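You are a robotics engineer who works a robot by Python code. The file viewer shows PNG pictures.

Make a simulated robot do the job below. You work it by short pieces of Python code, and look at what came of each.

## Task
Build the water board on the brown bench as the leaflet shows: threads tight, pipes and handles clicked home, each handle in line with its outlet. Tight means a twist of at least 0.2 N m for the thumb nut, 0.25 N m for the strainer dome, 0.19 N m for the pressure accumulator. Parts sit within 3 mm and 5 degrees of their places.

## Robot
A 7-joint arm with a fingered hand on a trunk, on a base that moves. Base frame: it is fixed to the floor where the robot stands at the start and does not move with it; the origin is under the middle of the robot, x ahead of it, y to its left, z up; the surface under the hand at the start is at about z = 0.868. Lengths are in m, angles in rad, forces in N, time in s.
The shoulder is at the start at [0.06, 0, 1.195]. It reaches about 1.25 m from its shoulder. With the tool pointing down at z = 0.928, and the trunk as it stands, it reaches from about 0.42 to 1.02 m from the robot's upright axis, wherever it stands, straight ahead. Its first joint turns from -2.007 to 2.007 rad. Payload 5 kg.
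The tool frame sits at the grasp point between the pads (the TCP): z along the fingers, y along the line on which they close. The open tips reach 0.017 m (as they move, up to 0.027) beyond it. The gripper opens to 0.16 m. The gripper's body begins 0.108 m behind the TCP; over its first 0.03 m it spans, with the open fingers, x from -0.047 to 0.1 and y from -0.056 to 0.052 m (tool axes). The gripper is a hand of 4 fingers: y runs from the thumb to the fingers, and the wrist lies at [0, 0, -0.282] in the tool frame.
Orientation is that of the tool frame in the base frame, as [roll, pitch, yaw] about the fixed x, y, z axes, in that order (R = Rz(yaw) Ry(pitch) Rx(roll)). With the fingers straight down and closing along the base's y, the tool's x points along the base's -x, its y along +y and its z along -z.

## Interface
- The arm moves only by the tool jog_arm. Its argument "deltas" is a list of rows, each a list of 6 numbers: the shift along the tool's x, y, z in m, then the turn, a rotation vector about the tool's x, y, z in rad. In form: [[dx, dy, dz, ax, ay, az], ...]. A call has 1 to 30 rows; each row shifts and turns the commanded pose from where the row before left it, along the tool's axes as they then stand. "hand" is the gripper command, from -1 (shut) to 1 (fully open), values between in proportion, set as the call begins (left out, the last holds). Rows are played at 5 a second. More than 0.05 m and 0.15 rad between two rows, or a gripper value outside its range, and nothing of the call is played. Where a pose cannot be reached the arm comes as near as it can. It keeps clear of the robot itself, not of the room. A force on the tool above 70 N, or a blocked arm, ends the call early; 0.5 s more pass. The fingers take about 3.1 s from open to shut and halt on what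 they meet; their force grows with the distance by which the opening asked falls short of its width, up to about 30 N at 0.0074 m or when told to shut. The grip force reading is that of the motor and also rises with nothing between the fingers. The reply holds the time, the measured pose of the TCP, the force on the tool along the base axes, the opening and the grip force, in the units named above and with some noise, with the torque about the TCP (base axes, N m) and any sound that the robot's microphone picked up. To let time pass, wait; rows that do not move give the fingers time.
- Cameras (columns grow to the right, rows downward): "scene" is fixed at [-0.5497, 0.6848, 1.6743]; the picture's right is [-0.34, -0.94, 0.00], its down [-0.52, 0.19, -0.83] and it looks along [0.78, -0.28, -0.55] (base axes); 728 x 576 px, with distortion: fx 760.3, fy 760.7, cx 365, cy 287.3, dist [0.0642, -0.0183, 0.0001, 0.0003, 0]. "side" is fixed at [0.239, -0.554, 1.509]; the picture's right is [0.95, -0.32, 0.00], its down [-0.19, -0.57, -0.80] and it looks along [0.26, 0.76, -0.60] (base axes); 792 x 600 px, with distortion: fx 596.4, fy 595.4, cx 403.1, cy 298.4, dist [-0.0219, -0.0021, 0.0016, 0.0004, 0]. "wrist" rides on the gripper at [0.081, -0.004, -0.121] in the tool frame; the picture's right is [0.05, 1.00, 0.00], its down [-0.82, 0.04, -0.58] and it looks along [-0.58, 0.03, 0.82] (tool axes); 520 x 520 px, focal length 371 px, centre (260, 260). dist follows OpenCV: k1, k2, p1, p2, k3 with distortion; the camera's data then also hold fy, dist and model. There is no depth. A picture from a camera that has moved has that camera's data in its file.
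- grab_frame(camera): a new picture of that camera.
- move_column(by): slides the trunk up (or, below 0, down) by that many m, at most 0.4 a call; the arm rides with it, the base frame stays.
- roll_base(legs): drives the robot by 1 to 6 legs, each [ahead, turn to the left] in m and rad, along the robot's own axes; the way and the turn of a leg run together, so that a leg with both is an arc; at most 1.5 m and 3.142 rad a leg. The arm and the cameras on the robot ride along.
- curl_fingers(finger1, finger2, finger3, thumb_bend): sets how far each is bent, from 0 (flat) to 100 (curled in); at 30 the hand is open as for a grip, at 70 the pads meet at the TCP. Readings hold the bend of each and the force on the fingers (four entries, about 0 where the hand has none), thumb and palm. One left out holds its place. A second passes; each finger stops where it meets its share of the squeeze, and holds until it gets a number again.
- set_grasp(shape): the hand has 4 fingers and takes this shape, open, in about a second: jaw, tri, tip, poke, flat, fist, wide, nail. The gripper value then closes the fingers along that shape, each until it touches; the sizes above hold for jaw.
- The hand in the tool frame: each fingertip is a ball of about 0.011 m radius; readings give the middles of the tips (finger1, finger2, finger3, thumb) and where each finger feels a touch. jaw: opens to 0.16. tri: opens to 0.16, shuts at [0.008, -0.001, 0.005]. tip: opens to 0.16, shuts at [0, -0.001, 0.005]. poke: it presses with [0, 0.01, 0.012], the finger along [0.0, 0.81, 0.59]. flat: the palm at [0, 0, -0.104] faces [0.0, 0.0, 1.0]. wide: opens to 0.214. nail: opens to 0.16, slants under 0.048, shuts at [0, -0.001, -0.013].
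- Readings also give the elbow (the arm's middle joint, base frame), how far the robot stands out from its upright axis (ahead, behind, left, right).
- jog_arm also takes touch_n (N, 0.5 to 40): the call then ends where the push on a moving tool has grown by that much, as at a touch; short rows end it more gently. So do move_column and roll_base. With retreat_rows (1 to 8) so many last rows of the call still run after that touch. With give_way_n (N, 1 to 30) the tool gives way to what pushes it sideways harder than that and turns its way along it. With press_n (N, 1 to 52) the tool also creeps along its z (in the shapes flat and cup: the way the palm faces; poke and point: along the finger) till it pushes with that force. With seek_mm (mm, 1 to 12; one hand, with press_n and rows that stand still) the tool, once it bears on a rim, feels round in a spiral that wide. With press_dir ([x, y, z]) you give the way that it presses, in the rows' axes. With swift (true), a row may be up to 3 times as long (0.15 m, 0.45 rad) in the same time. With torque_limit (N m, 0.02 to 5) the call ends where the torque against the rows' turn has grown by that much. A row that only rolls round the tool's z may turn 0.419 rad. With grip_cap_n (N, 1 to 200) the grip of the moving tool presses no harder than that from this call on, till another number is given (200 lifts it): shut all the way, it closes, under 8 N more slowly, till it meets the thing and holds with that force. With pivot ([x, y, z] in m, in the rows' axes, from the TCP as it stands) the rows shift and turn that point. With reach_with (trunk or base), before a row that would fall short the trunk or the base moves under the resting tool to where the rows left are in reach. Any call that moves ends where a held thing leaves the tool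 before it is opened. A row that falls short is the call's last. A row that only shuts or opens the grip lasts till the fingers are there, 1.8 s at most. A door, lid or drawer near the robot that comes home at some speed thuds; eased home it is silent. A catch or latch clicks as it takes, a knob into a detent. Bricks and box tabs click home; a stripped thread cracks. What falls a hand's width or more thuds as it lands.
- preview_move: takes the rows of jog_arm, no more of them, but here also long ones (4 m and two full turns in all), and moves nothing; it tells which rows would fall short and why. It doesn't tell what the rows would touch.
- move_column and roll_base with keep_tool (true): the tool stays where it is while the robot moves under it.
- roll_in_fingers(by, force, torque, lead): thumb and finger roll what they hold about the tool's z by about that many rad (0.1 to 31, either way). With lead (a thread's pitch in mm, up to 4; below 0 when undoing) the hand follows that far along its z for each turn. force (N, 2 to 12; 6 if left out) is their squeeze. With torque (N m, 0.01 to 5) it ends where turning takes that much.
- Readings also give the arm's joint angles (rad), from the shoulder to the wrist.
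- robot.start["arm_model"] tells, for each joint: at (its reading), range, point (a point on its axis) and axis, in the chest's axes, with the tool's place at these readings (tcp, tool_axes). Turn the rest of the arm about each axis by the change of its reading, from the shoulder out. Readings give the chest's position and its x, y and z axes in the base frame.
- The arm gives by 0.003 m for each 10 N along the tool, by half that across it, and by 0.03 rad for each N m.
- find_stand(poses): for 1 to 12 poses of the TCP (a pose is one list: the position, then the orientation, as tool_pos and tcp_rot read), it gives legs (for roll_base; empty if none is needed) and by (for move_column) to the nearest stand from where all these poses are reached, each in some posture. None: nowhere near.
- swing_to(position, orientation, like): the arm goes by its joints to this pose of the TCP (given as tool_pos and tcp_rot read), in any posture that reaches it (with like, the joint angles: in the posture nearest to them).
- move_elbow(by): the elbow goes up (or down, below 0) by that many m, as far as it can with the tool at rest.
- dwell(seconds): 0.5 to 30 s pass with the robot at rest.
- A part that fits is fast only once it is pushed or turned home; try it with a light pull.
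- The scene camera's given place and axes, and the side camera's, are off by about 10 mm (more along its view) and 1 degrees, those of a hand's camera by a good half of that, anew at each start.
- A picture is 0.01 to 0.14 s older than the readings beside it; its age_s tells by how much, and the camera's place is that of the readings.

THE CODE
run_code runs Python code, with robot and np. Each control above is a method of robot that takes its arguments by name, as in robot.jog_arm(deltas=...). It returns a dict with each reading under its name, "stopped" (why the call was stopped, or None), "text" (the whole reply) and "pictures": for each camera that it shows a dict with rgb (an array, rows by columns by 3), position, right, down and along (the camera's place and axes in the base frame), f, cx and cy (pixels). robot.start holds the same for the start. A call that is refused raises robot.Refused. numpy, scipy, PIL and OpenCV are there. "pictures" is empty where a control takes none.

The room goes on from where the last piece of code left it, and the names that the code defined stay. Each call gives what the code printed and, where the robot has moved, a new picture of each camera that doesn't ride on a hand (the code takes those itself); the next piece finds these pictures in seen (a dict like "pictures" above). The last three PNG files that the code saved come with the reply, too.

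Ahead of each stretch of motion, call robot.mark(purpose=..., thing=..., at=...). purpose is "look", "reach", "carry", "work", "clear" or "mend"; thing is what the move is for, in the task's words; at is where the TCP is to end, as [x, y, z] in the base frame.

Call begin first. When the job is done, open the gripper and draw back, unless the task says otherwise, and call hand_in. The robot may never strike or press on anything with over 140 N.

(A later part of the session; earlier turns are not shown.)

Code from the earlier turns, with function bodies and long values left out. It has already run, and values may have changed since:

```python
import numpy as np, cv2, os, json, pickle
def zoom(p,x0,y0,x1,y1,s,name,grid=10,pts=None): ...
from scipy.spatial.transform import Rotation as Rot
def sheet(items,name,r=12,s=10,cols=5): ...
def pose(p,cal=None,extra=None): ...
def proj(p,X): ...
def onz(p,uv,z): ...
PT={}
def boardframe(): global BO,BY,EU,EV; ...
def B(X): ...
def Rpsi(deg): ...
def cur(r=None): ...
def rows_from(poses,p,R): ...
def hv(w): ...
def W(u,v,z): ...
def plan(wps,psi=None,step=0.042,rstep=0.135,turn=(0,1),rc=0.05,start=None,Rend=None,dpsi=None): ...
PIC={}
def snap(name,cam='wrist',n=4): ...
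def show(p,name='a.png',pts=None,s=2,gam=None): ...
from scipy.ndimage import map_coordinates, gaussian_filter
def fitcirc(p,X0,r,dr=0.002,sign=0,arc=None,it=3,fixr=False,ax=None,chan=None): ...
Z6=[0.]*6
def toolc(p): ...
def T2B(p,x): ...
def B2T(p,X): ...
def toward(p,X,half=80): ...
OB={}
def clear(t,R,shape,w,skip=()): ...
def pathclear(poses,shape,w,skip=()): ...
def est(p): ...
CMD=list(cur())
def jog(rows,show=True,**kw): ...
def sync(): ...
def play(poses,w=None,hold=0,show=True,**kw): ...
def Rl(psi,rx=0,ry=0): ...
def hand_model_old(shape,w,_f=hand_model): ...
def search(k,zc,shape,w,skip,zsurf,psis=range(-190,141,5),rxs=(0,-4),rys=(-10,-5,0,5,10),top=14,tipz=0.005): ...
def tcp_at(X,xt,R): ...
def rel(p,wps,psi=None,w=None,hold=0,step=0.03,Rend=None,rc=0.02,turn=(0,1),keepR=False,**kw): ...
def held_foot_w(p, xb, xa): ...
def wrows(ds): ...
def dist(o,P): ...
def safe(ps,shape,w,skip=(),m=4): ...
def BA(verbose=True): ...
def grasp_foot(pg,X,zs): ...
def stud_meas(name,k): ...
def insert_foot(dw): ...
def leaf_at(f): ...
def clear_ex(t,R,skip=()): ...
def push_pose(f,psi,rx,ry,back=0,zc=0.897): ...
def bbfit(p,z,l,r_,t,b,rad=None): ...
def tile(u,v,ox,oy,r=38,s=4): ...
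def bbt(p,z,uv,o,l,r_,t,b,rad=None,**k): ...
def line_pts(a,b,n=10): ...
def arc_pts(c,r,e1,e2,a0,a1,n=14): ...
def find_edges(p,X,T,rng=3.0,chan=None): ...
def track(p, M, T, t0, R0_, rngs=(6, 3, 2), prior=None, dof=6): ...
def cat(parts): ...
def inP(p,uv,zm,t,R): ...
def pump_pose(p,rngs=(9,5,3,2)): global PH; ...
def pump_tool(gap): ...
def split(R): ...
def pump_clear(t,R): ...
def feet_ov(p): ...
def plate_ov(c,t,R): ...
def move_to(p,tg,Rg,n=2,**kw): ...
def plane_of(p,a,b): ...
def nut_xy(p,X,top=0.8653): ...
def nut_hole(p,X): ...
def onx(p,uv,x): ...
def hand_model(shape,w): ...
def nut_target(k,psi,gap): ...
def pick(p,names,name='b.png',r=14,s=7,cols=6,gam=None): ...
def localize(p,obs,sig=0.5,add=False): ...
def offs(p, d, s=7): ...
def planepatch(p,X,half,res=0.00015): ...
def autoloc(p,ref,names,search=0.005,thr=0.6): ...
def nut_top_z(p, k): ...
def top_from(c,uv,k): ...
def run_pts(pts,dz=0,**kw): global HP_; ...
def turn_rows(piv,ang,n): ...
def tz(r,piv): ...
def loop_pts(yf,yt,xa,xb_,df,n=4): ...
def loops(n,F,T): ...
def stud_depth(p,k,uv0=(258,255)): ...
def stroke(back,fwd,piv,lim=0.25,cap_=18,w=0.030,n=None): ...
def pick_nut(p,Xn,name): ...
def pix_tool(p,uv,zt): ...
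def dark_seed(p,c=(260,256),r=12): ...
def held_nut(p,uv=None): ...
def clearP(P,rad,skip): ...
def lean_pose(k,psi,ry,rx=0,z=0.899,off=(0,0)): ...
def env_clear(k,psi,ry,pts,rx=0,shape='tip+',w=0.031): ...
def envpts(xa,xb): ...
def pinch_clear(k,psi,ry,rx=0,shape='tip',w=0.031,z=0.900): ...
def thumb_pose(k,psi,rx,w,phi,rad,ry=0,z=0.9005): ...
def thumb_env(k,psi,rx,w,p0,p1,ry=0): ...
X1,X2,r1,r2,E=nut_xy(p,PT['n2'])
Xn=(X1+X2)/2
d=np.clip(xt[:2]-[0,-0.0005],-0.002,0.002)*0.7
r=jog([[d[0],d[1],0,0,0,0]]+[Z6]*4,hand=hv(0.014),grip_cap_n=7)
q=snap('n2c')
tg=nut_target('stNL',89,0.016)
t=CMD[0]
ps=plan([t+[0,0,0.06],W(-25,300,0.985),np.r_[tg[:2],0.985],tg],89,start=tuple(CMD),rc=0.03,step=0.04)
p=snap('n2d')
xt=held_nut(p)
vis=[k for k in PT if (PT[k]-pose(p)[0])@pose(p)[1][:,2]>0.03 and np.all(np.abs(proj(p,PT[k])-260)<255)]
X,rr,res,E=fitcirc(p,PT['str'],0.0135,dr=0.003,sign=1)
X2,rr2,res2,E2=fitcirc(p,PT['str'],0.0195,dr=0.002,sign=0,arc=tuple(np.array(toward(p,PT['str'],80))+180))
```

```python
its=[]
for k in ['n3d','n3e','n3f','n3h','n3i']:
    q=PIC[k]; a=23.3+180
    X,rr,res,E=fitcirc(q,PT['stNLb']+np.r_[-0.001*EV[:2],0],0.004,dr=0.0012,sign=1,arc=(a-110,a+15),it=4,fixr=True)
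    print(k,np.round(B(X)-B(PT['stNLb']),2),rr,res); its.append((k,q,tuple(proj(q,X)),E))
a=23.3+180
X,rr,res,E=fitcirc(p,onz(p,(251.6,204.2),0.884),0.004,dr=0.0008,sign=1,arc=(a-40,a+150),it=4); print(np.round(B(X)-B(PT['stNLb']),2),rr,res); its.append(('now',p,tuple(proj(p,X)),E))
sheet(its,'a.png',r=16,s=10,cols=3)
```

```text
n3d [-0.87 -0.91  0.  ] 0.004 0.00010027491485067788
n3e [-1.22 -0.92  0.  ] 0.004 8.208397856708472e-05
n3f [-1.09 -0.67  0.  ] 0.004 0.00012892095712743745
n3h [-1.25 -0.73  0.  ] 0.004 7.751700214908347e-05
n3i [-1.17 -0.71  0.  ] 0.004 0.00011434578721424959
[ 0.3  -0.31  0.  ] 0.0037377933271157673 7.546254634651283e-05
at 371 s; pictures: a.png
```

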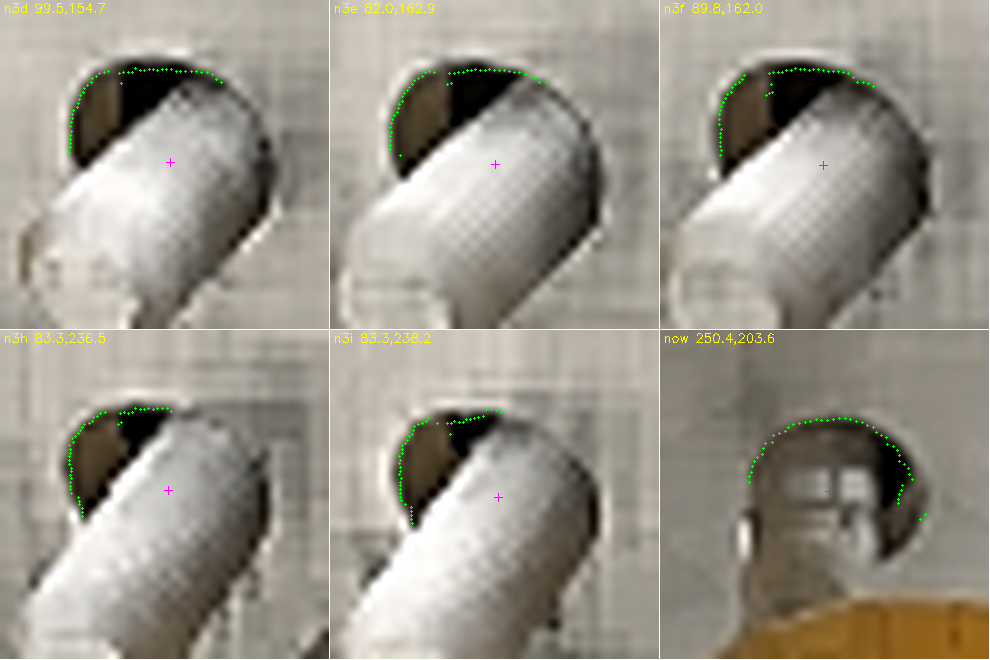

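```python
PT['hNL']=PT['stNLb']-0.00115*EU-0.0008*EV; PT['hNL'][2]=0.884
Xh,_,rs,uv=bbfit(p,0.884,250.0+(152-224)/10,250.0+(328-224)/10,204.3+(148-228)/10,None,0.004); print(rs,uv)
ob=offs(p,{'sStrIn':(-18,8),'sTank':(-15,8)},10); ob['hNL']=uv
localize(p,ob)
print('stud',np.round(B2T(p,PT['stNL'])*1000,1),'base px',proj(p,PT['stNLb']))
XL,rr,res,E=fitcirc(p,onz(p,(372,175),0.928),0.0107,dr=0.0015,sign=0); print('pL',B(XL),rr,res)
e=cur()[0]-CMD[0]; print('meas-cmd',e*1000, (toolc(p)[0]-CMD[0])*1000)
zoom(p,310,110,430,230,7,'a.png',20,E)
```

```text
[ 0.27 -0.27 -0.01] (np.float64(251.60268917009802), np.float64(204.11907993454312))
extra [ 0.4  0.5  1.5  0.2  1.  -1.1] res [ 0.1 -0.3  0.2  0.  -0.2  0.3]
stud [ 2.1 -5.4 32.9] base px [248.8561 202.9157]
pL [-52.7379 -27.4892 928.    ] 0.011106287761300607 0.00010481247067729849
meas-cmd [-1.7799  0.6888 -1.125 ] [-3.9337  1.3513 -1.2559]
at 371 s; pictures: a.png
```

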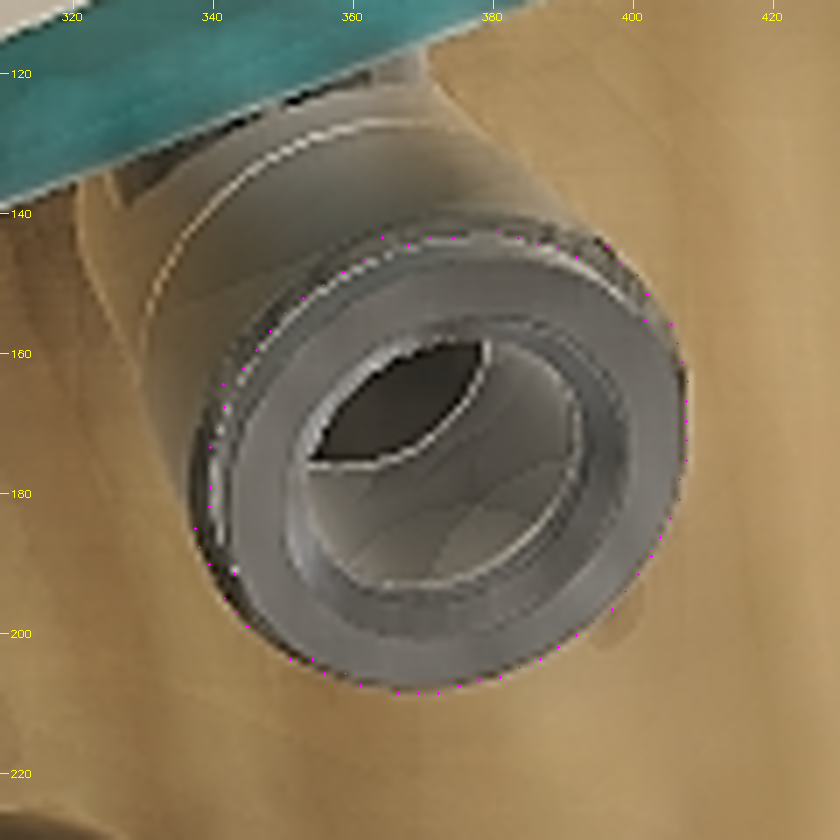

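```python
PT['pL']=XL.copy()
d=B2T(p,PT['stNL'])-np.r_[xt[:2],0.0186]
r=jog([[d[0]*0.4,d[1]*0.4,0.005,0,0,0],[d[0]*0.3,d[1]*0.3,d[2]-0.008,0,0,0],Z6],touch_n=4)
def autoloc2(p,ref,spec,search=0.004,thr=0.6):
    ob={}
    for k,h in spec.items():
        A=planepatch(ref,PT[k],h); Bq=planepatch(p,PT[k],h+search)
        cc=cv2.matchTemplate(Bq,A,cv2.TM_CCOEFF_NORMED); _,mx,_,loc=cv2.minMaxLoc(cc)
        d=(np.array(loc)-(np.array(cc.shape[::-1])-1)/2)*0.00015
        print(k,'%.2f'%mx,np.round(d*1000,1),end='; ')
        if mx>thr: ob[k]=tuple(proj(p,PT[k]+np.r_[d,0]))
    localize(p,ob); return ob
SPNL={'pL':0.011,'str':0.02,'sStrIn':0.011}
p2=snap('n2e'); autoloc2(p2,p,SPNL); xt=held_nut(p2)
print('stud',np.round(B2T(p2,PT['stNL'])*1000,1)); show(p2,'a.png')
```

```text
t 371.4 p [0.4625 0.2683 0.9185] psi 88.9 z [-0.0036  0.0001 -1.    ] F [0.5, -0.7, -1.1] T [0.03, 0.02, -0.01] w 0.0215 g 7.0 stop: None
   extra {'touch': [None, [-0.0024, 0.0118, 0.0067], None, [0.0011, -0.0134, 0.0037]], "joints allow a turn about the tool's z of": [6.283, -1.571]}
   meas-cmd [-1.7 -0.7 -0.1] [-0.0032  0.0002  0.0018]
pL 0.75 [ 1.2 -1.2]; str 0.96 [ 1.5 -0.3]; sStrIn 0.60 [ 1.8 -0.3]; extra [ 1.3  0.9  1.3  0.2  1.2 -0.6] res [-0.1  0.2  0.2 -0.3  0.1  0. ]
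  hole [ 0.36 -0.94  3.4 ] 3.2 rim [ 0.5  -0.83  3.4 ] 12.56
stud [-0.  -0.7 22.2]
at 371 s; pictures: scene, side, a.png
```

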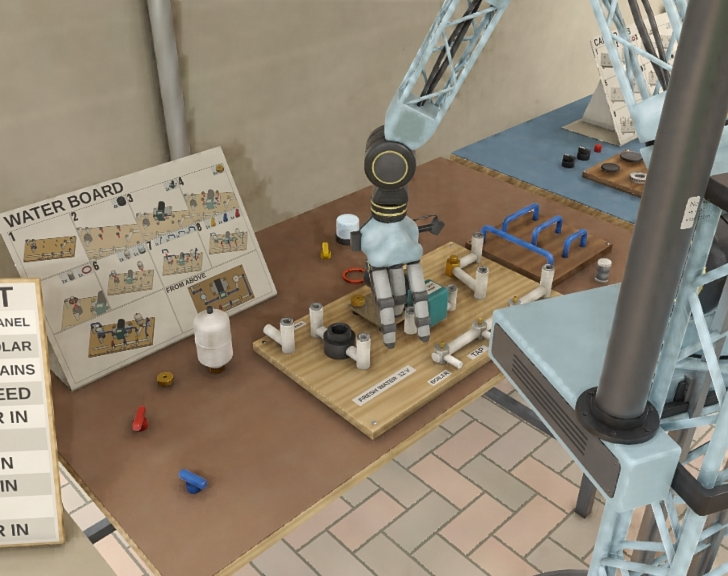

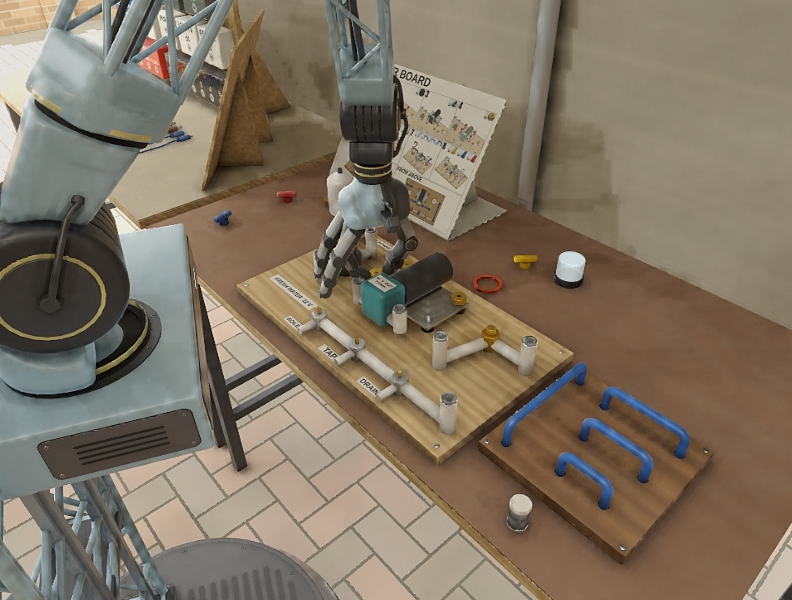

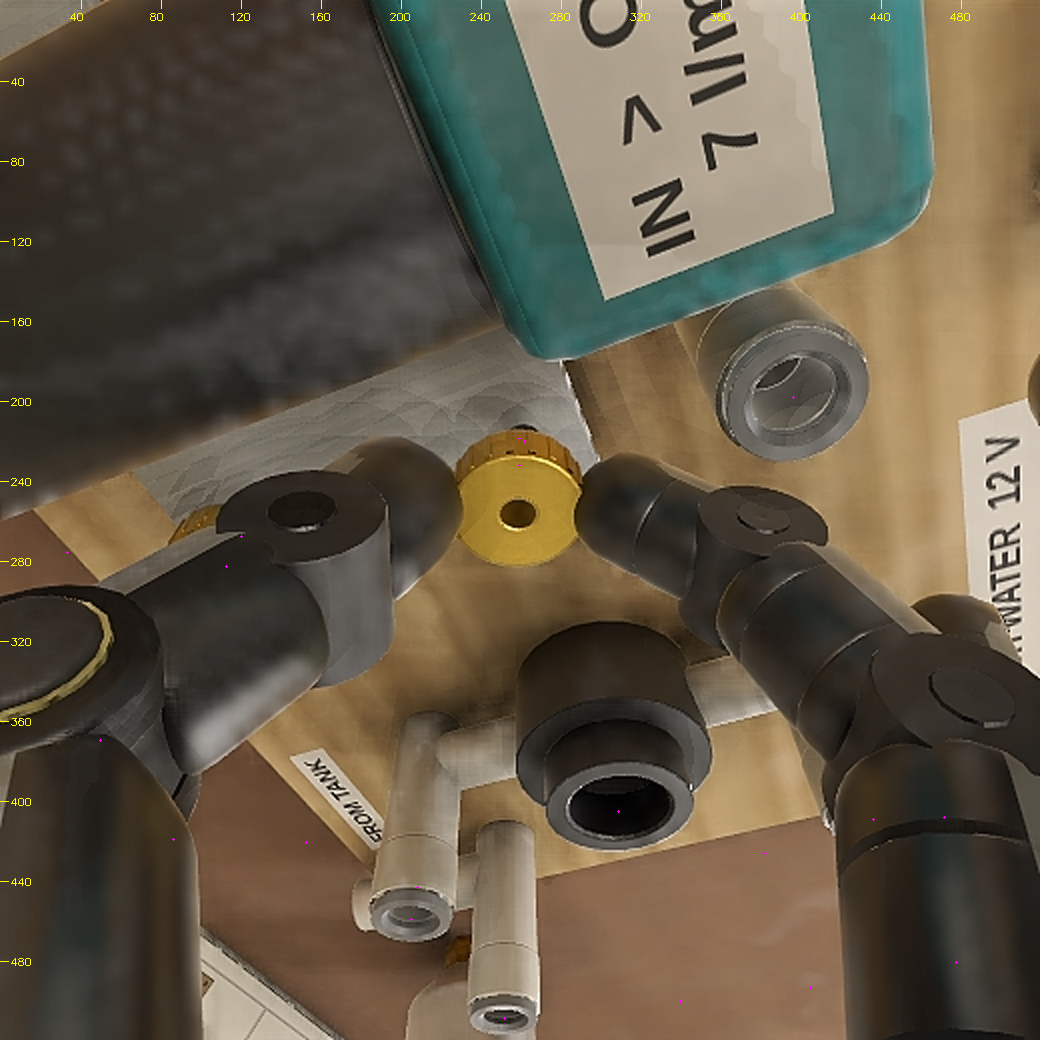

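```python
r=jog([[-0.0002,0,0.002,0,0,0]]+[[0,0,0.002,0,0,0]]*6,touch_n=2.5)
p4=snap('n2f'); autoloc2(p4,p2,SPNL); xt=held_nut(p4)
print('stud',np.round(B2T(p4,PT['stNL'])*1000,1),'top',top_from(p4,proj(p4,T2B(p4,xt)),'stNL'))
show(p4,'a.png')
```

```text
t 373.5 p [0.4626 0.2693 0.9083] psi 89.0 z [-0.0036  0.0011 -1.    ] F [-1.0, -0.9, -0.6] T [0.03, 0.06, 0.03] w 0.0215 g 7.3 stop: stopped in row 7: the force on the tool changed by as much as was asked; the commanded pose now lies on the row's line, as far along as the tool got
   extra {'touch': [None, [-0.0021, 0.013, 0.0059], None, [0.0021, -0.0125, 0.0042]], "joints allow a turn about the tool's z of": [6.283, -1.571], 'stopped in row 7': "the force on the tool changed by as much as was asked; the commanded pose now lies on the row's line, as far along as the tool got"}
   meas-cmd [-1.2  0.3  3.7] [-0.0024 -0.0008 -0.0006]
pL 0.71 [0.6 0.7]; str 0.93 [0.6 2.2]; sStrIn 0.79 [1.2 3.3]; extra [ 0.9 -0.6  0.6  1.7  0.4  0.8] res [ 0.1  0.1  0.  -0.  -0.1 -0.3]
  hole [ 0.87 -0.59  3.4 ] 3.18 rim [ 0.87 -0.57  3.4 ] 12.73
stud [ 0.3 -0.4 11.5] top (np.float64(0.9030628481320799), array([0.2, 0. ]))
at 373 s; pictures: scene, side, a.png
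```

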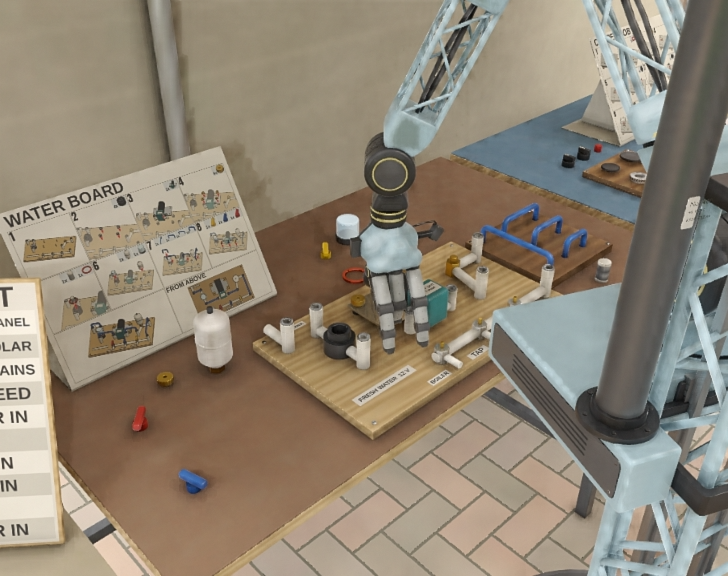

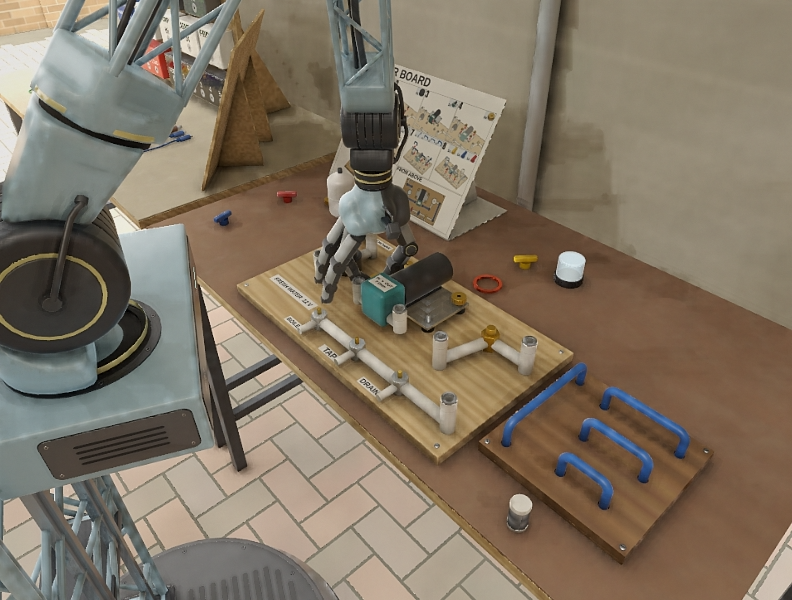

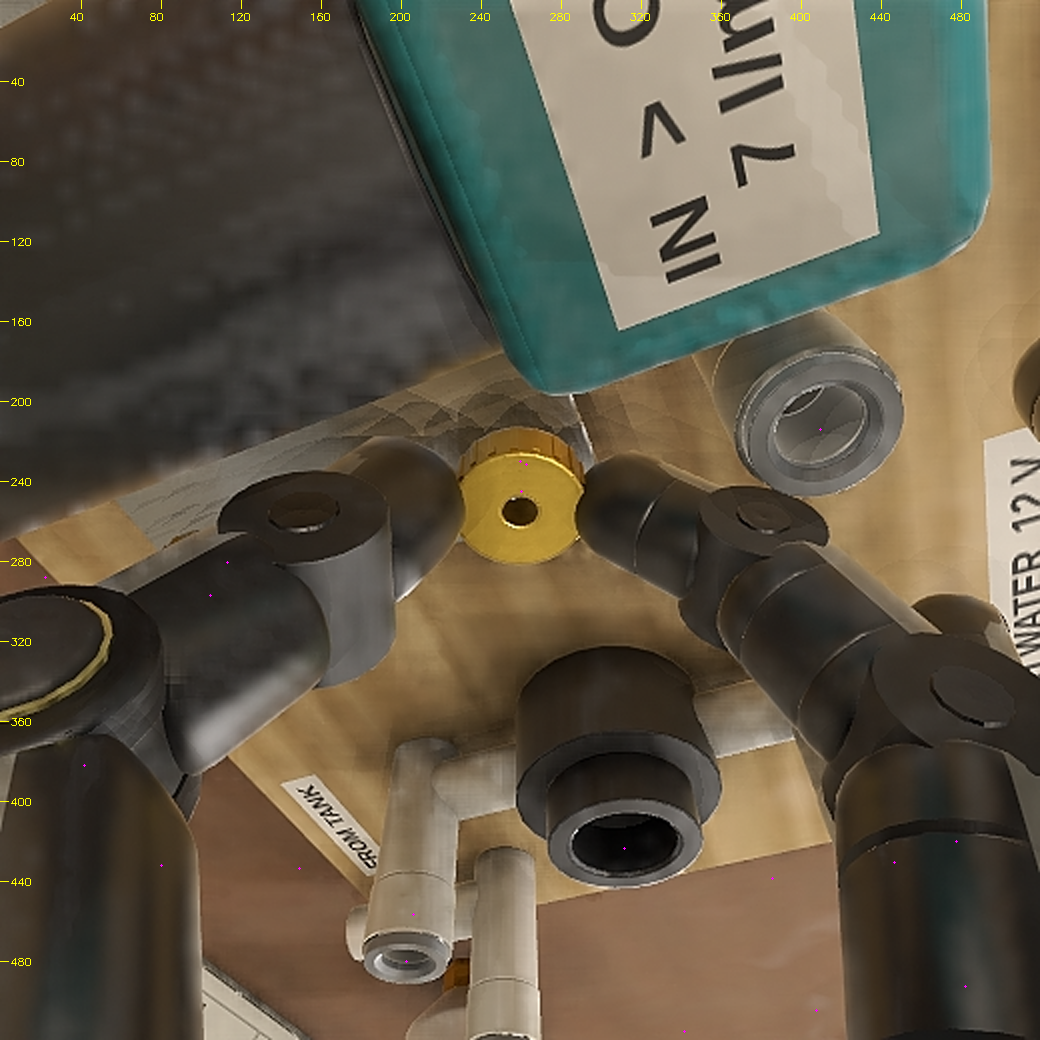

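```python
robot.mark(purpose='work',thing='thumb nut',at=[*map(float,PT['stNL'][:2]),0.907])
piv=B2T(p4,PT['stNL'])[:2]
rows=[np.r_[x[:2],0.0005,x[3:]] for x in turn_rows(piv,0.11,2)]
r=jog(rows,torque_limit=0.2); print('tz',tz(r,piv))
def interp_poses(keys,step=0.035,rstep=0.13):
    # keys: list of poses, the first is the start; smooth, evenly paced rows
    from scipy.interpolate import PchipInterpolator
    from scipy.spatial.transform import RotationSpline
    P=np.array([k[0] for k in keys]); Rs=Rot.from_matrix([k[1] for k in keys])
    c=[max(np.linalg.norm(P[i+1]-P[i])/step,(Rs[i].inv()*Rs[i+1]).magnitude()/rstep,0.3) for i in range(len(P)-1)]
    s=np.r_[0,np.cumsum(c)]; f=PchipInterpolator(s,P); 
    rv=np.vstack([np.zeros(3),np.cumsum([(Rs[i+1]*Rs[i].inv()).as_rotvec() for i in range(len(P)-1)],0)])
    from scipy.spatial.transform import Slerp
    sl=Slerp(s,Rs); n=int(np.ceil(s[-1]))+1
    while True:
        w_=np.ones(n); 
        if n>=3: w_[0]=w_[-1]=0.55
        tt=np.minimum(np.cumsum(w_)/w_.sum()*s[-1],s[-1]); out=[(f(x),sl(x).as_matrix()) for x in tt]
        rows=np.array(rows_from(out,*keys[0]))
        if np.linalg.norm(rows[:,:3],axis=1).max()<0.049 and np.linalg.norm(rows[:,3:],axis=1).max()<0.148: return out
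        n+=1
t,R=CMD
lift=[(t+[0,0,0.008],R),(t+[0,0,0.028],R),(t+[0,0,0.052],R)]
print(pathclear(lift,'tip',0.031,('stNL','plate')))
tH,RH=thumb_pose('stNL',140,-20,0.156,0,0.031,z=0.9025)
keys=[lift[-1],(lift[-1][0]*0.6+tH*0.4+[0,0,0.032],Rl(112,-10)),(tH+[0,0,0.035],RH),(tH+[0,0,0.018],RH)]
ps=interp_poses(keys,step=0.02,rstep=0.11); print(len(ps))
for w_ in (0.031,0.08,0.12,0.156):
    print(w_,[clear(a,b,'tip+',w_,('plate',))[0] for a,b in ps])
print(robot.preview_move(deltas=[list(map(float,x)) for x in rows_from(lift+ps,*CMD)])['text'])
```

```text
t 374.1 p [0.4626 0.2694 0.9079] psi 83.0 z [ 0.0025 -0.0013 -1.    ] F [-2.1, 0.1, -0.4] T [-0.01, 0.01, 0.03] w 0.0218 g 6.5 stop: None
   extra {'touch': [None, [-0.0017, 0.0131, 0.0061], None, [0.0022, -0.0124, 0.0038]], "joints allow a turn about the tool's z of": [6.283, -1.745]}
   meas-cmd [-0.   0.1  0.6] [ 0.0063  0.0016 -0.005 ]
tz 0.03080905591095391
(4.2, 'motor')
12
0.031 [25.4, 30.0, 33.4, 32.9, 31.5, 28.7, 23.9, 18.8, 15.1, 12.5, 9.8, 1.5]
0.08 [16.8, 22.6, 27.5, 31.3, 33.9, 34.8, 33.4, 30.1, 24.0, 20.8, 21.0, 21.0]
0.12 [10.5, 17.0, 22.6, 27.1, 30.5, 32.6, 33.3, 33.3, 33.2, 33.9, 30.5, 18.6]
0.156 [6.6, 13.2, 18.5, 23.2, 27.3, 30.6, 32.5, 33.8, 35.4, 37.2, 32.4, 23.2]
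every row is in reach
fingertips at the last pose, as now bent (base frame): [[0.395, 0.141, 0.984], [0.416, 0.212, 0.957], [0.349, 0.179, 0.984], [0.443, 0.245, 0.943]]
at 374 s; pictures: scene, side
```

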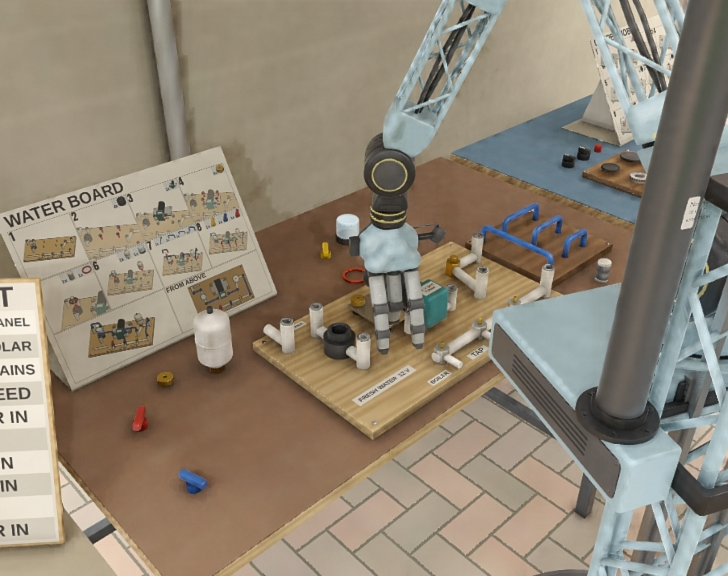

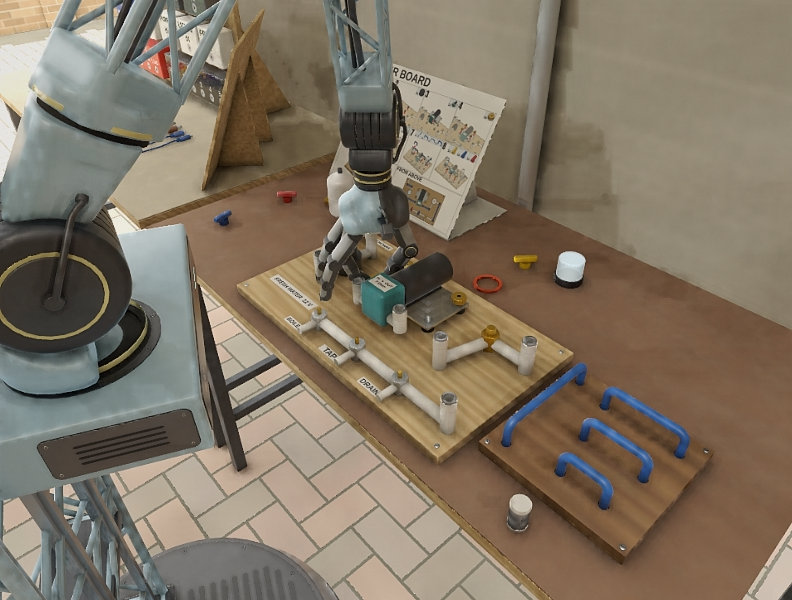

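```python
robot.mark(purpose='reach',thing='thumb nut',at=[*map(float,tH)])
r=jog([Z6]*2+rows_from(lift,*CMD),hand=hv(0.031))
r=play(ps,0.16,1)
print(r['fingertips'],r['bend'])
p5=snap('n2g'); show(p5,'a.png')
```

```text
t 376.4 p [0.4643 0.2702 0.9587] psi 83.0 z [ 0.0044 -0.0016 -1.    ] F [0.2, 0.2, 0.2] T [-0.01, 0.03, 0.01] w 0.0301 g 0.1 stop: None
   extra {"joints allow a turn about the tool's z of": [6.283, -1.571]}
   meas-cmd [ 1.7  0.8 -0.7] [ 0.0067  0.0012 -0.0038]
t 379.2 p [0.4294 0.2284 0.9541] psi 139.7 z [-0.2208 -0.2606 -0.9399] F [0.2, 0.2, -0.4] T [0.01, -0.02, 0.01] w 0.1597 g 0.1 stop: None
   extra {"joints allow a turn about the tool's z of": [6.283, -0.698]}
   meas-cmd [ 1.1 -0.4 -1.3] [ 0.0005 -0.0017  0.0046]
   err mm [ 1.1 -0.4 -1.3] rows 12
[[0.0299, 0.1252, -0.0145], [0.0001, 0.091, 0.0062], [-0.0301, 0.1252, -0.0149], [0.0005, -0.0932, 0.0037]] [1.0, 30.0, 1.0, 30.0]
at 379 s; pictures: scene, side, a.png
```

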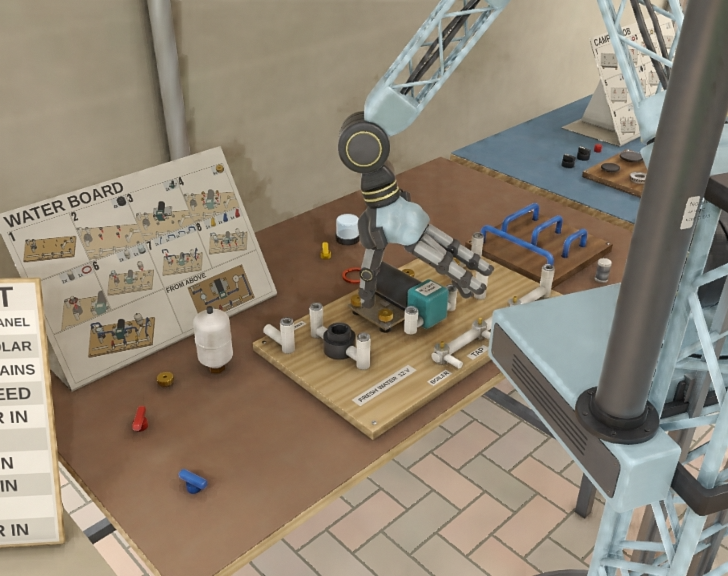

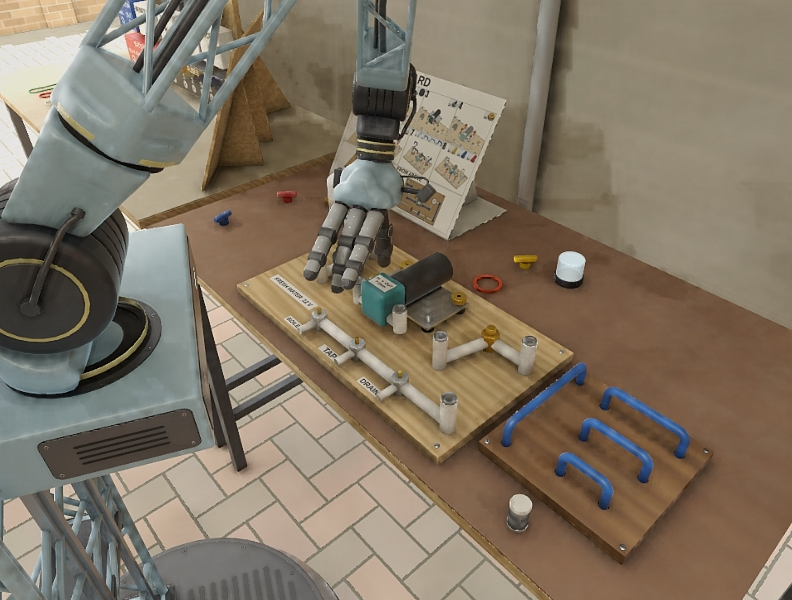

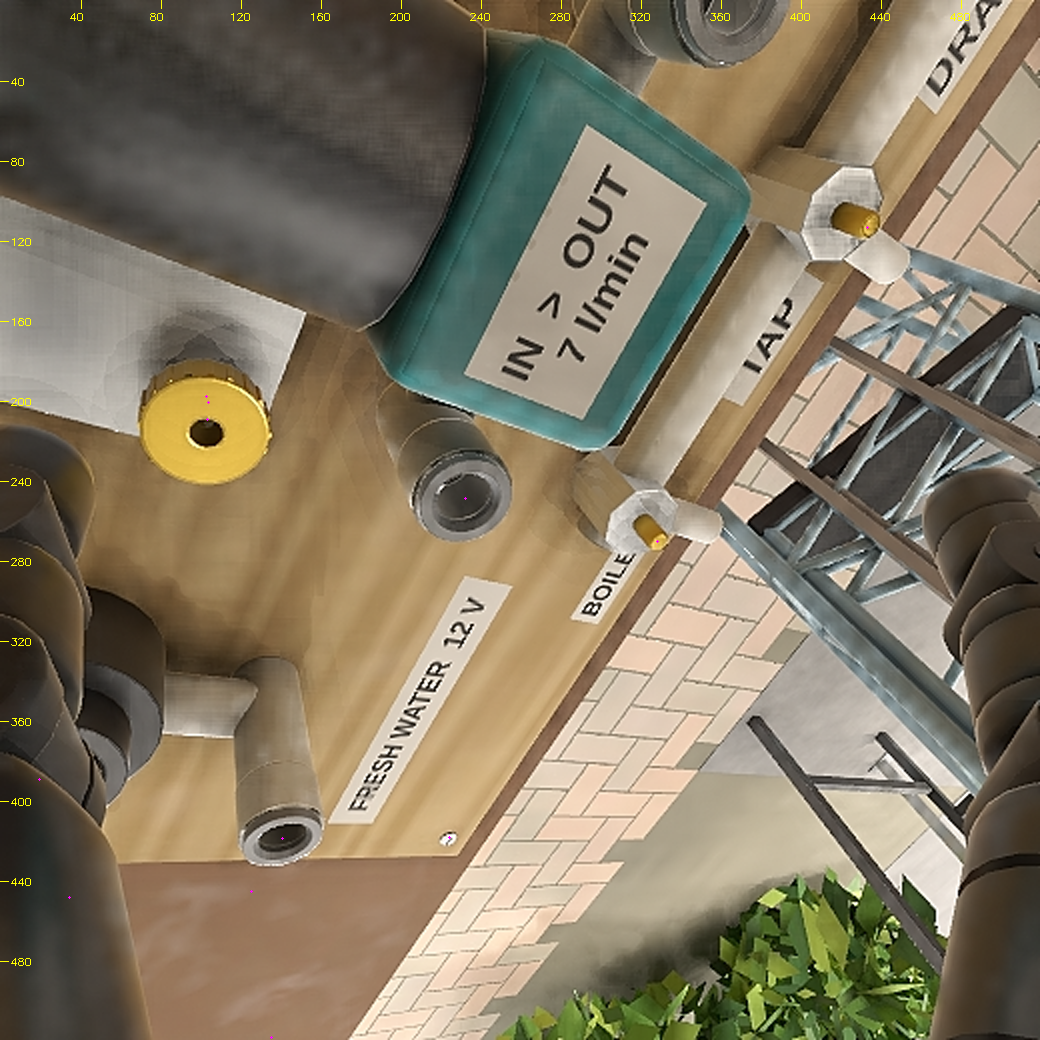

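```python
pick(p5,['v1','v2','bNL','sStrOut','pL'],'a.png',r=26,s=7,cols=3)
def nut_h(p,k,z0=0.902):
    X0=np.r_[PT[k][:2],z0]
    Xh,rr,res,E=fitcirc(p,X0,0.0032,dr=0.002,sign=1,it=5)
    z,dxy=top_from(p,proj(p,Xh),k); return z,dxy,E
print(nut_h(p5,'stNL')[:2])
```

```text
(np.float64(0.9027279374489721), array([0.3, 0.3]))
at 379 s; pictures: a.png
```

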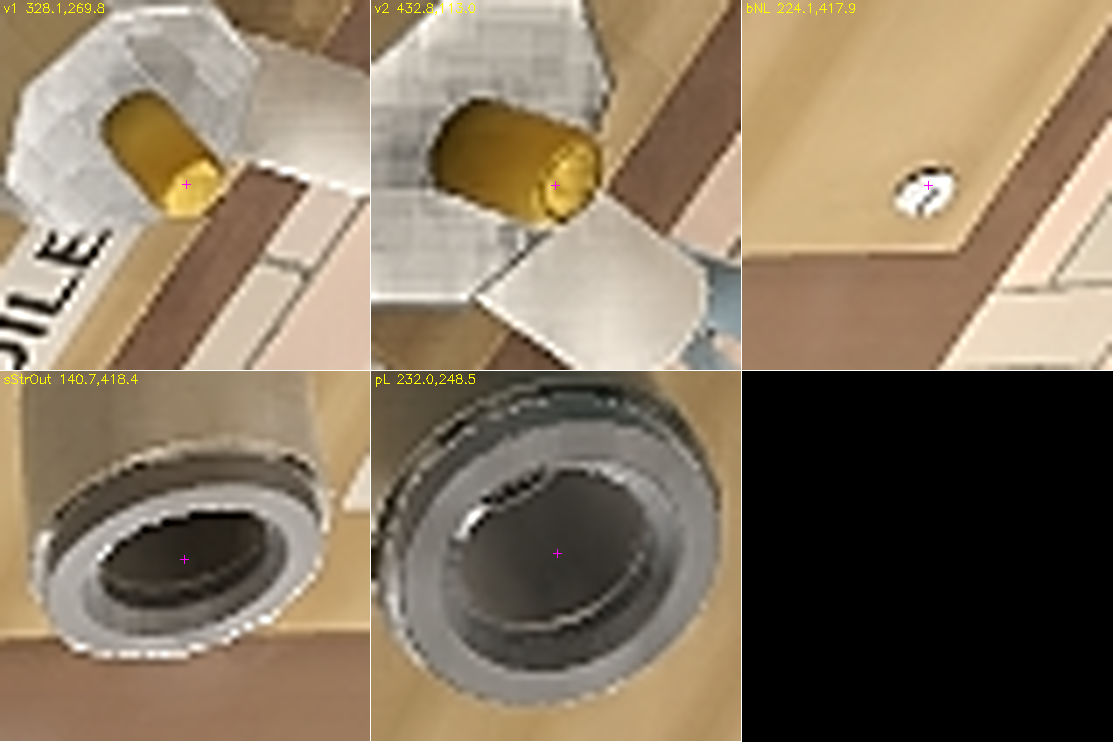

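```python
localize(p5,offs(p5,{'v1':(6,4),'v2':(12,1),'bNL':(-2,7),'sStrOut':(1,8)},7))
print(nut_h(p5,'stNL')[:2])
THB=np.array([0,-0.093,0.004])
def thumb_now(p,k,psi):
    c=T2B(p,THB); d=Rpsi(psi).T@(c-PT[k]); return np.array([d[0],d[1],c[2]])
def thumb_run(p,k,psi,pts,**kw):
    # pts: thumb centre (x, y in the level hand frame from the stud; z height)
    q0=thumb_now(p,k,psi); Rh=Rpsi(psi); ds=[]
    for q in pts:
        d=Rh@np.r_[np.array(q[:2])-q0[:2],0]; d[2]=q[2]-q0[2]; ds.append(d); q0=np.array(q)
    for i in range(0,len(ds),30):
        r=jog(wrows(ds[i:i+30]),**kw)
        if r['stopped']: break
    return r
def thumb_strokes(n,z0,z1,xr=0.017,df=0.009,Rc=0.0245):
    pts=[]
    for i in range(n):
        z=z0+(z1-z0)*i/max(1,n-1); ye=-np.sqrt(Rc**2-xr**2)
        pts+=[(-xr-0.001,ye-0.003,z)]
        pts+=[(x,-np.sqrt(Rc**2-x*x)+df,z) for x in np.linspace(-xr,xr,5)]
        pts+=[(xr+0.001,ye-0.005,z),(0,-Rc-0.004,z)]
    return pts
print(thumb_now(p5,'stNL',140))
robot.mark(purpose='work',thing='thumb nut',at=[*map(float,tH)])
r=thumb_run(p5,'stNL',140,[(-0.004,-0.031,0.912),(-0.009,-0.029,0.905),(-0.012,-0.027,0.9025)],touch_n=3)
p6=snap('n2h'); SPV={'v1':0.004,'v2':0.004,'bNL':0.006,'sStrOut':0.011,'pL':0.011}; autoloc2(p6,p5,SPV); print(thumb_now(p6,'stNL',140))
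pts=thumb_strokes(4,0.9025,0.902)
r=thumb_run(p6,'stNL',140,pts[:28]); print(r['finger forces'],r['fingertips'][3])
p7=snap('n2i'); show(p7,'a.png')
```

```text
extra [-0.4 -0.2  0.8  0.6  0.3 -0.8] res [-0.   0.1 -0.2  0.   0.4 -0.2 -0.1  0. ]
(np.float64(0.9024508841602753), array([0.3, 0.3]))
[-0.0001 -0.0329  0.9187]
t 380.6 p [0.4183 0.2341 0.9389] psi 139.7 z [-0.2196 -0.2592 -0.9405] F [0.3, 0.7, 0.6] T [0.0, -0.01, 0.02] w 0.1597 g 0.0 stop: None
   extra {"joints allow a turn about the tool's z of": [6.283, -0.698]}
   meas-cmd [2.6 2.2 0. ] [ 0.0024 -0.0012  0.0034]
v1 0.75 [0.4 0.9]; v2 0.60 [0.2 0.4]; bNL 0.94 [0.4 0.9]; sStrOut 0.92 [0.3 1.3]; pL 0.85 [0.3 1. ]; extra [ 0.8 -0.6  0.6 -0.7  0.3 -0.3] res [ 0.2  0.2 -0.2 -0.  -0.1  0.2  0.1 -0.1  0.1 -0.2]
[-0.0112 -0.028   0.9031]
t 386.6 p [0.4184 0.2176 0.9377] psi 140.8 z [-0.2184 -0.2578 -0.9412] F [2.3, 8.9, -1.3] T [0.2, -0.02, 0.33] w 0.1595 g 0.0 stop: None
   extra {'touch': [None, None, None, [0.0001, -0.0871, 0.0043]], "joints allow a turn about the tool's z of": [6.283, -0.698]}
   meas-cmd [ 1.5  1.9 -0.1] [ 0.0037 -0.0008 -0.0155]
[0.0, 0.1, 0.0, 0.0, 8.0, 0.0] [0.0002, -0.0969, 0.0019]
at 387 s; pictures: scene, side, a.png
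```

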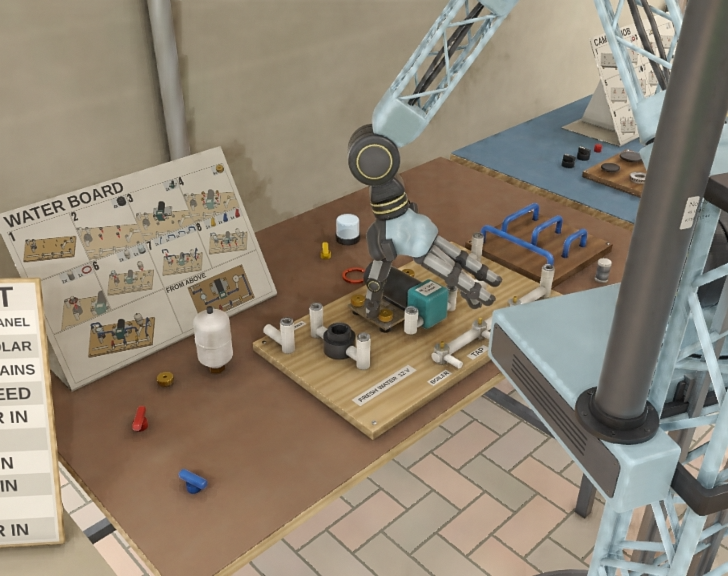

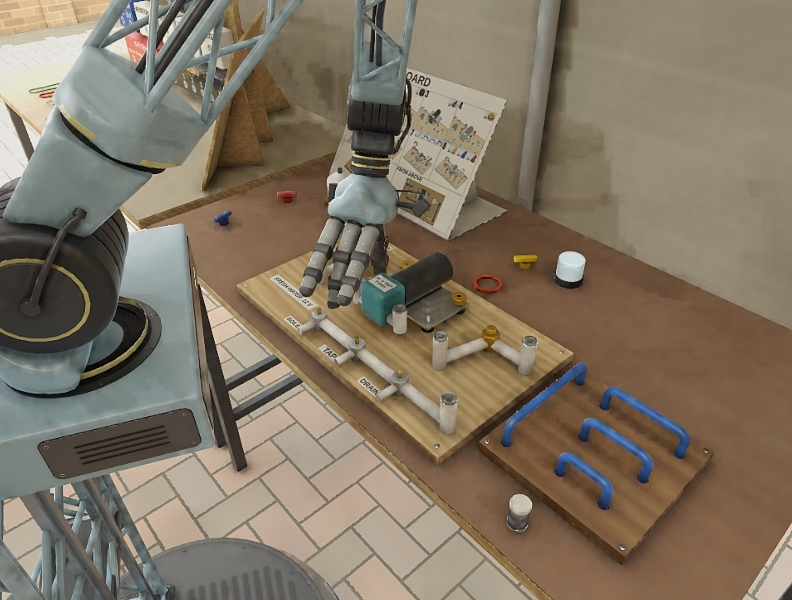

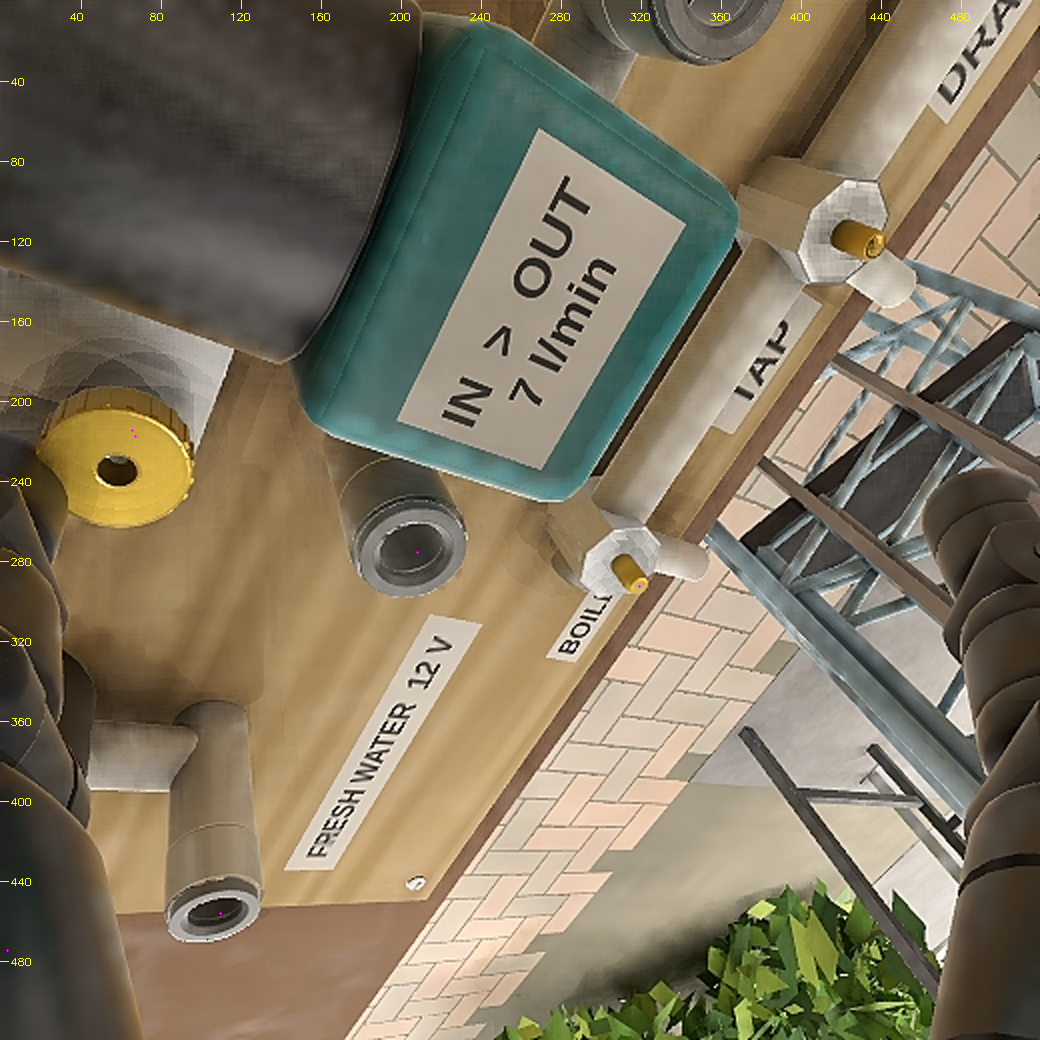

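```python
autoloc2(p7,p6,SPV); z7=nut_h(p7,'stNL'); z6=nut_h(p6,'stNL'); print(z6[:2],z7[:2]); print(thumb_now(p7,'stNL',140),pts[27])
sheet([('h',p6,tuple(proj(p6,np.r_[PT['stNL'][:2],0.902])),z6[2]),('i',p7,tuple(proj(p7,np.r_[PT['stNL'][:2],0.902])),z7[2])],'a.png',r=45,s=5,cols=2)
```

```text
v1 0.81 [ 0.  -0.2]; v2 0.60 [ 0.3 -0.7]; bNL 0.94 [0.7 0.4]; sStrOut 0.95 [0.6 1. ]; pL 0.87 [0.7 0.3]; extra [ 0.4  0.1  1.6 -0.8 -0.  -1.2] res [-0.5 -0.  -0.1 -0.1  0.1  0.2  0.2 -0.   0.2 -0. ]
(np.float64(0.9022794379203862), array([0.4, 0.3])) (np.float64(0.9022052641816497), array([0.4, 0.3]))
[-0.0033 -0.0172  0.9015] (np.float64(0.0), np.float64(-0.015500000000000002), 0.902)
at 387 s; pictures: a.png
```

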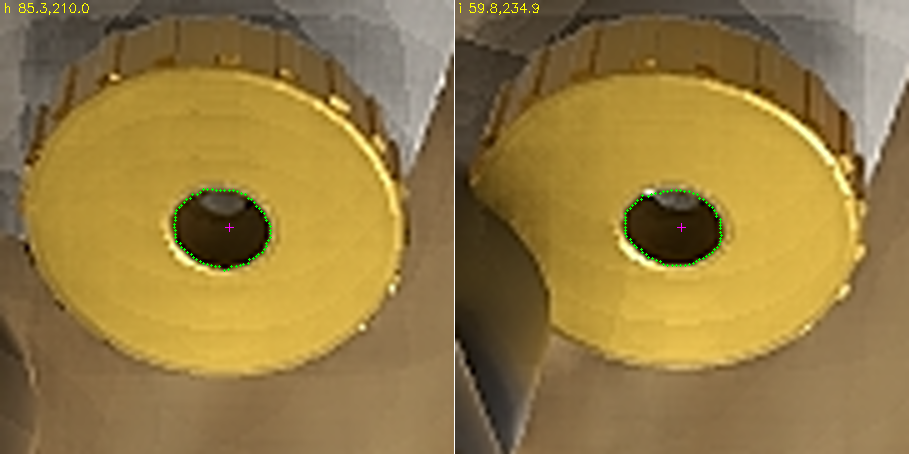

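```python
def stud_depth(p,k,z0=0.901,show_=None):
    X0=np.r_[PT[k][:2],z0]
    a=toward(p,X0,0)[0]
    g=cv2.GaussianBlur(p['rgb'][...,0].astype(np.float32),(0,0),3); c=np.round(proj(p,X0)).astype(int); r=9
    sub=g[c[1]-r:c[1]+r+1,c[0]-r:c[0]+r+1]; j=np.unravel_index(sub.argmin(),sub.shape); X0=onz(p,(c[0]-r+j[1],c[1]-r+j[0]),z0)
    Xh,rr,res,E=fitcirc(p,X0,0.0032,dr=0.0022,chan=(1,0.5,-1.2),it=5,fixr=True)
    Xh,rr,res,E=fitcirc(p,Xh,0.0032,dr=0.0008,sign=1,it=3,fixr=True,arc=(a+70,a+290))
    C,_=pose(p); d=(C-Xh); d[2]=0; d/=np.linalg.norm(d); n=np.array([-d[1],d[0],0])
    img=p['rgb'][...,2].astype(np.float32)
    s=np.linspace(-0.002,0.003,101)
    prof=np.mean([map_coordinates(img,proj(p,Xh+s[:,None]*d+n*o)[:,::-1].T,order=3) for o in(-0.0004,0,0.0004)],0)
    lo=np.median(prof[:15]); hi=prof.max(); i=np.argmax(prof>lo+0.4*(hi-lo)); se=np.interp(lo+0.4*(hi-lo),prof[i-1:i+1],s[i-1:i+1])
    tanv=np.linalg.norm((C-Xh)[:2])/(C-Xh)[2]
    return round((se+0.002)/tanv*1000,2),round(np.degrees(np.arctan(tanv)),1),round(hi-lo)
for k,s in [('n4r','stFR'),('n4t','stFR'),('n4u','stFR'),('n4w','stFR'),('n4x','stFR'),('n4y','stFR'),('n3h','stFL'),('n3i','stFL'),('n3j','stFL'),('n3k','stFL'),('n2g','stNL'),('n2h','stNL'),('n2i','stNL')]:
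    print(k,stud_depth(PIC[k],s))
```

```text
n4r (np.float64(4.22), np.float64(34.6), 141)
n4t (np.float64(3.35), np.float64(34.0), 155)
n4u (np.float64(2.84), np.float64(34.1), 144)
n4w (np.float64(2.8), np.float64(34.1), 134)
n4x (np.float64(2.77), np.float64(34.0), 167)
n4y (np.float64(2.53), np.float64(34.0), 179)
n3h (np.float64(1.42), np.float64(34.7), 18)
n3i (np.float64(4.99), np.float64(34.4), 66)
n3j (np.float64(2.78), np.float64(34.0), 153)
n3k (np.float64(2.82), np.float64(33.4), 177)
n2g (np.float64(6.28), np.float64(27.3), 35)
n2h (np.float64(6.54), np.float64(26.6), 55)
n2i (np.float64(6.25), np.float64(30.5), 70)
at 387 s; pictures: none, as the robot has not moved
```

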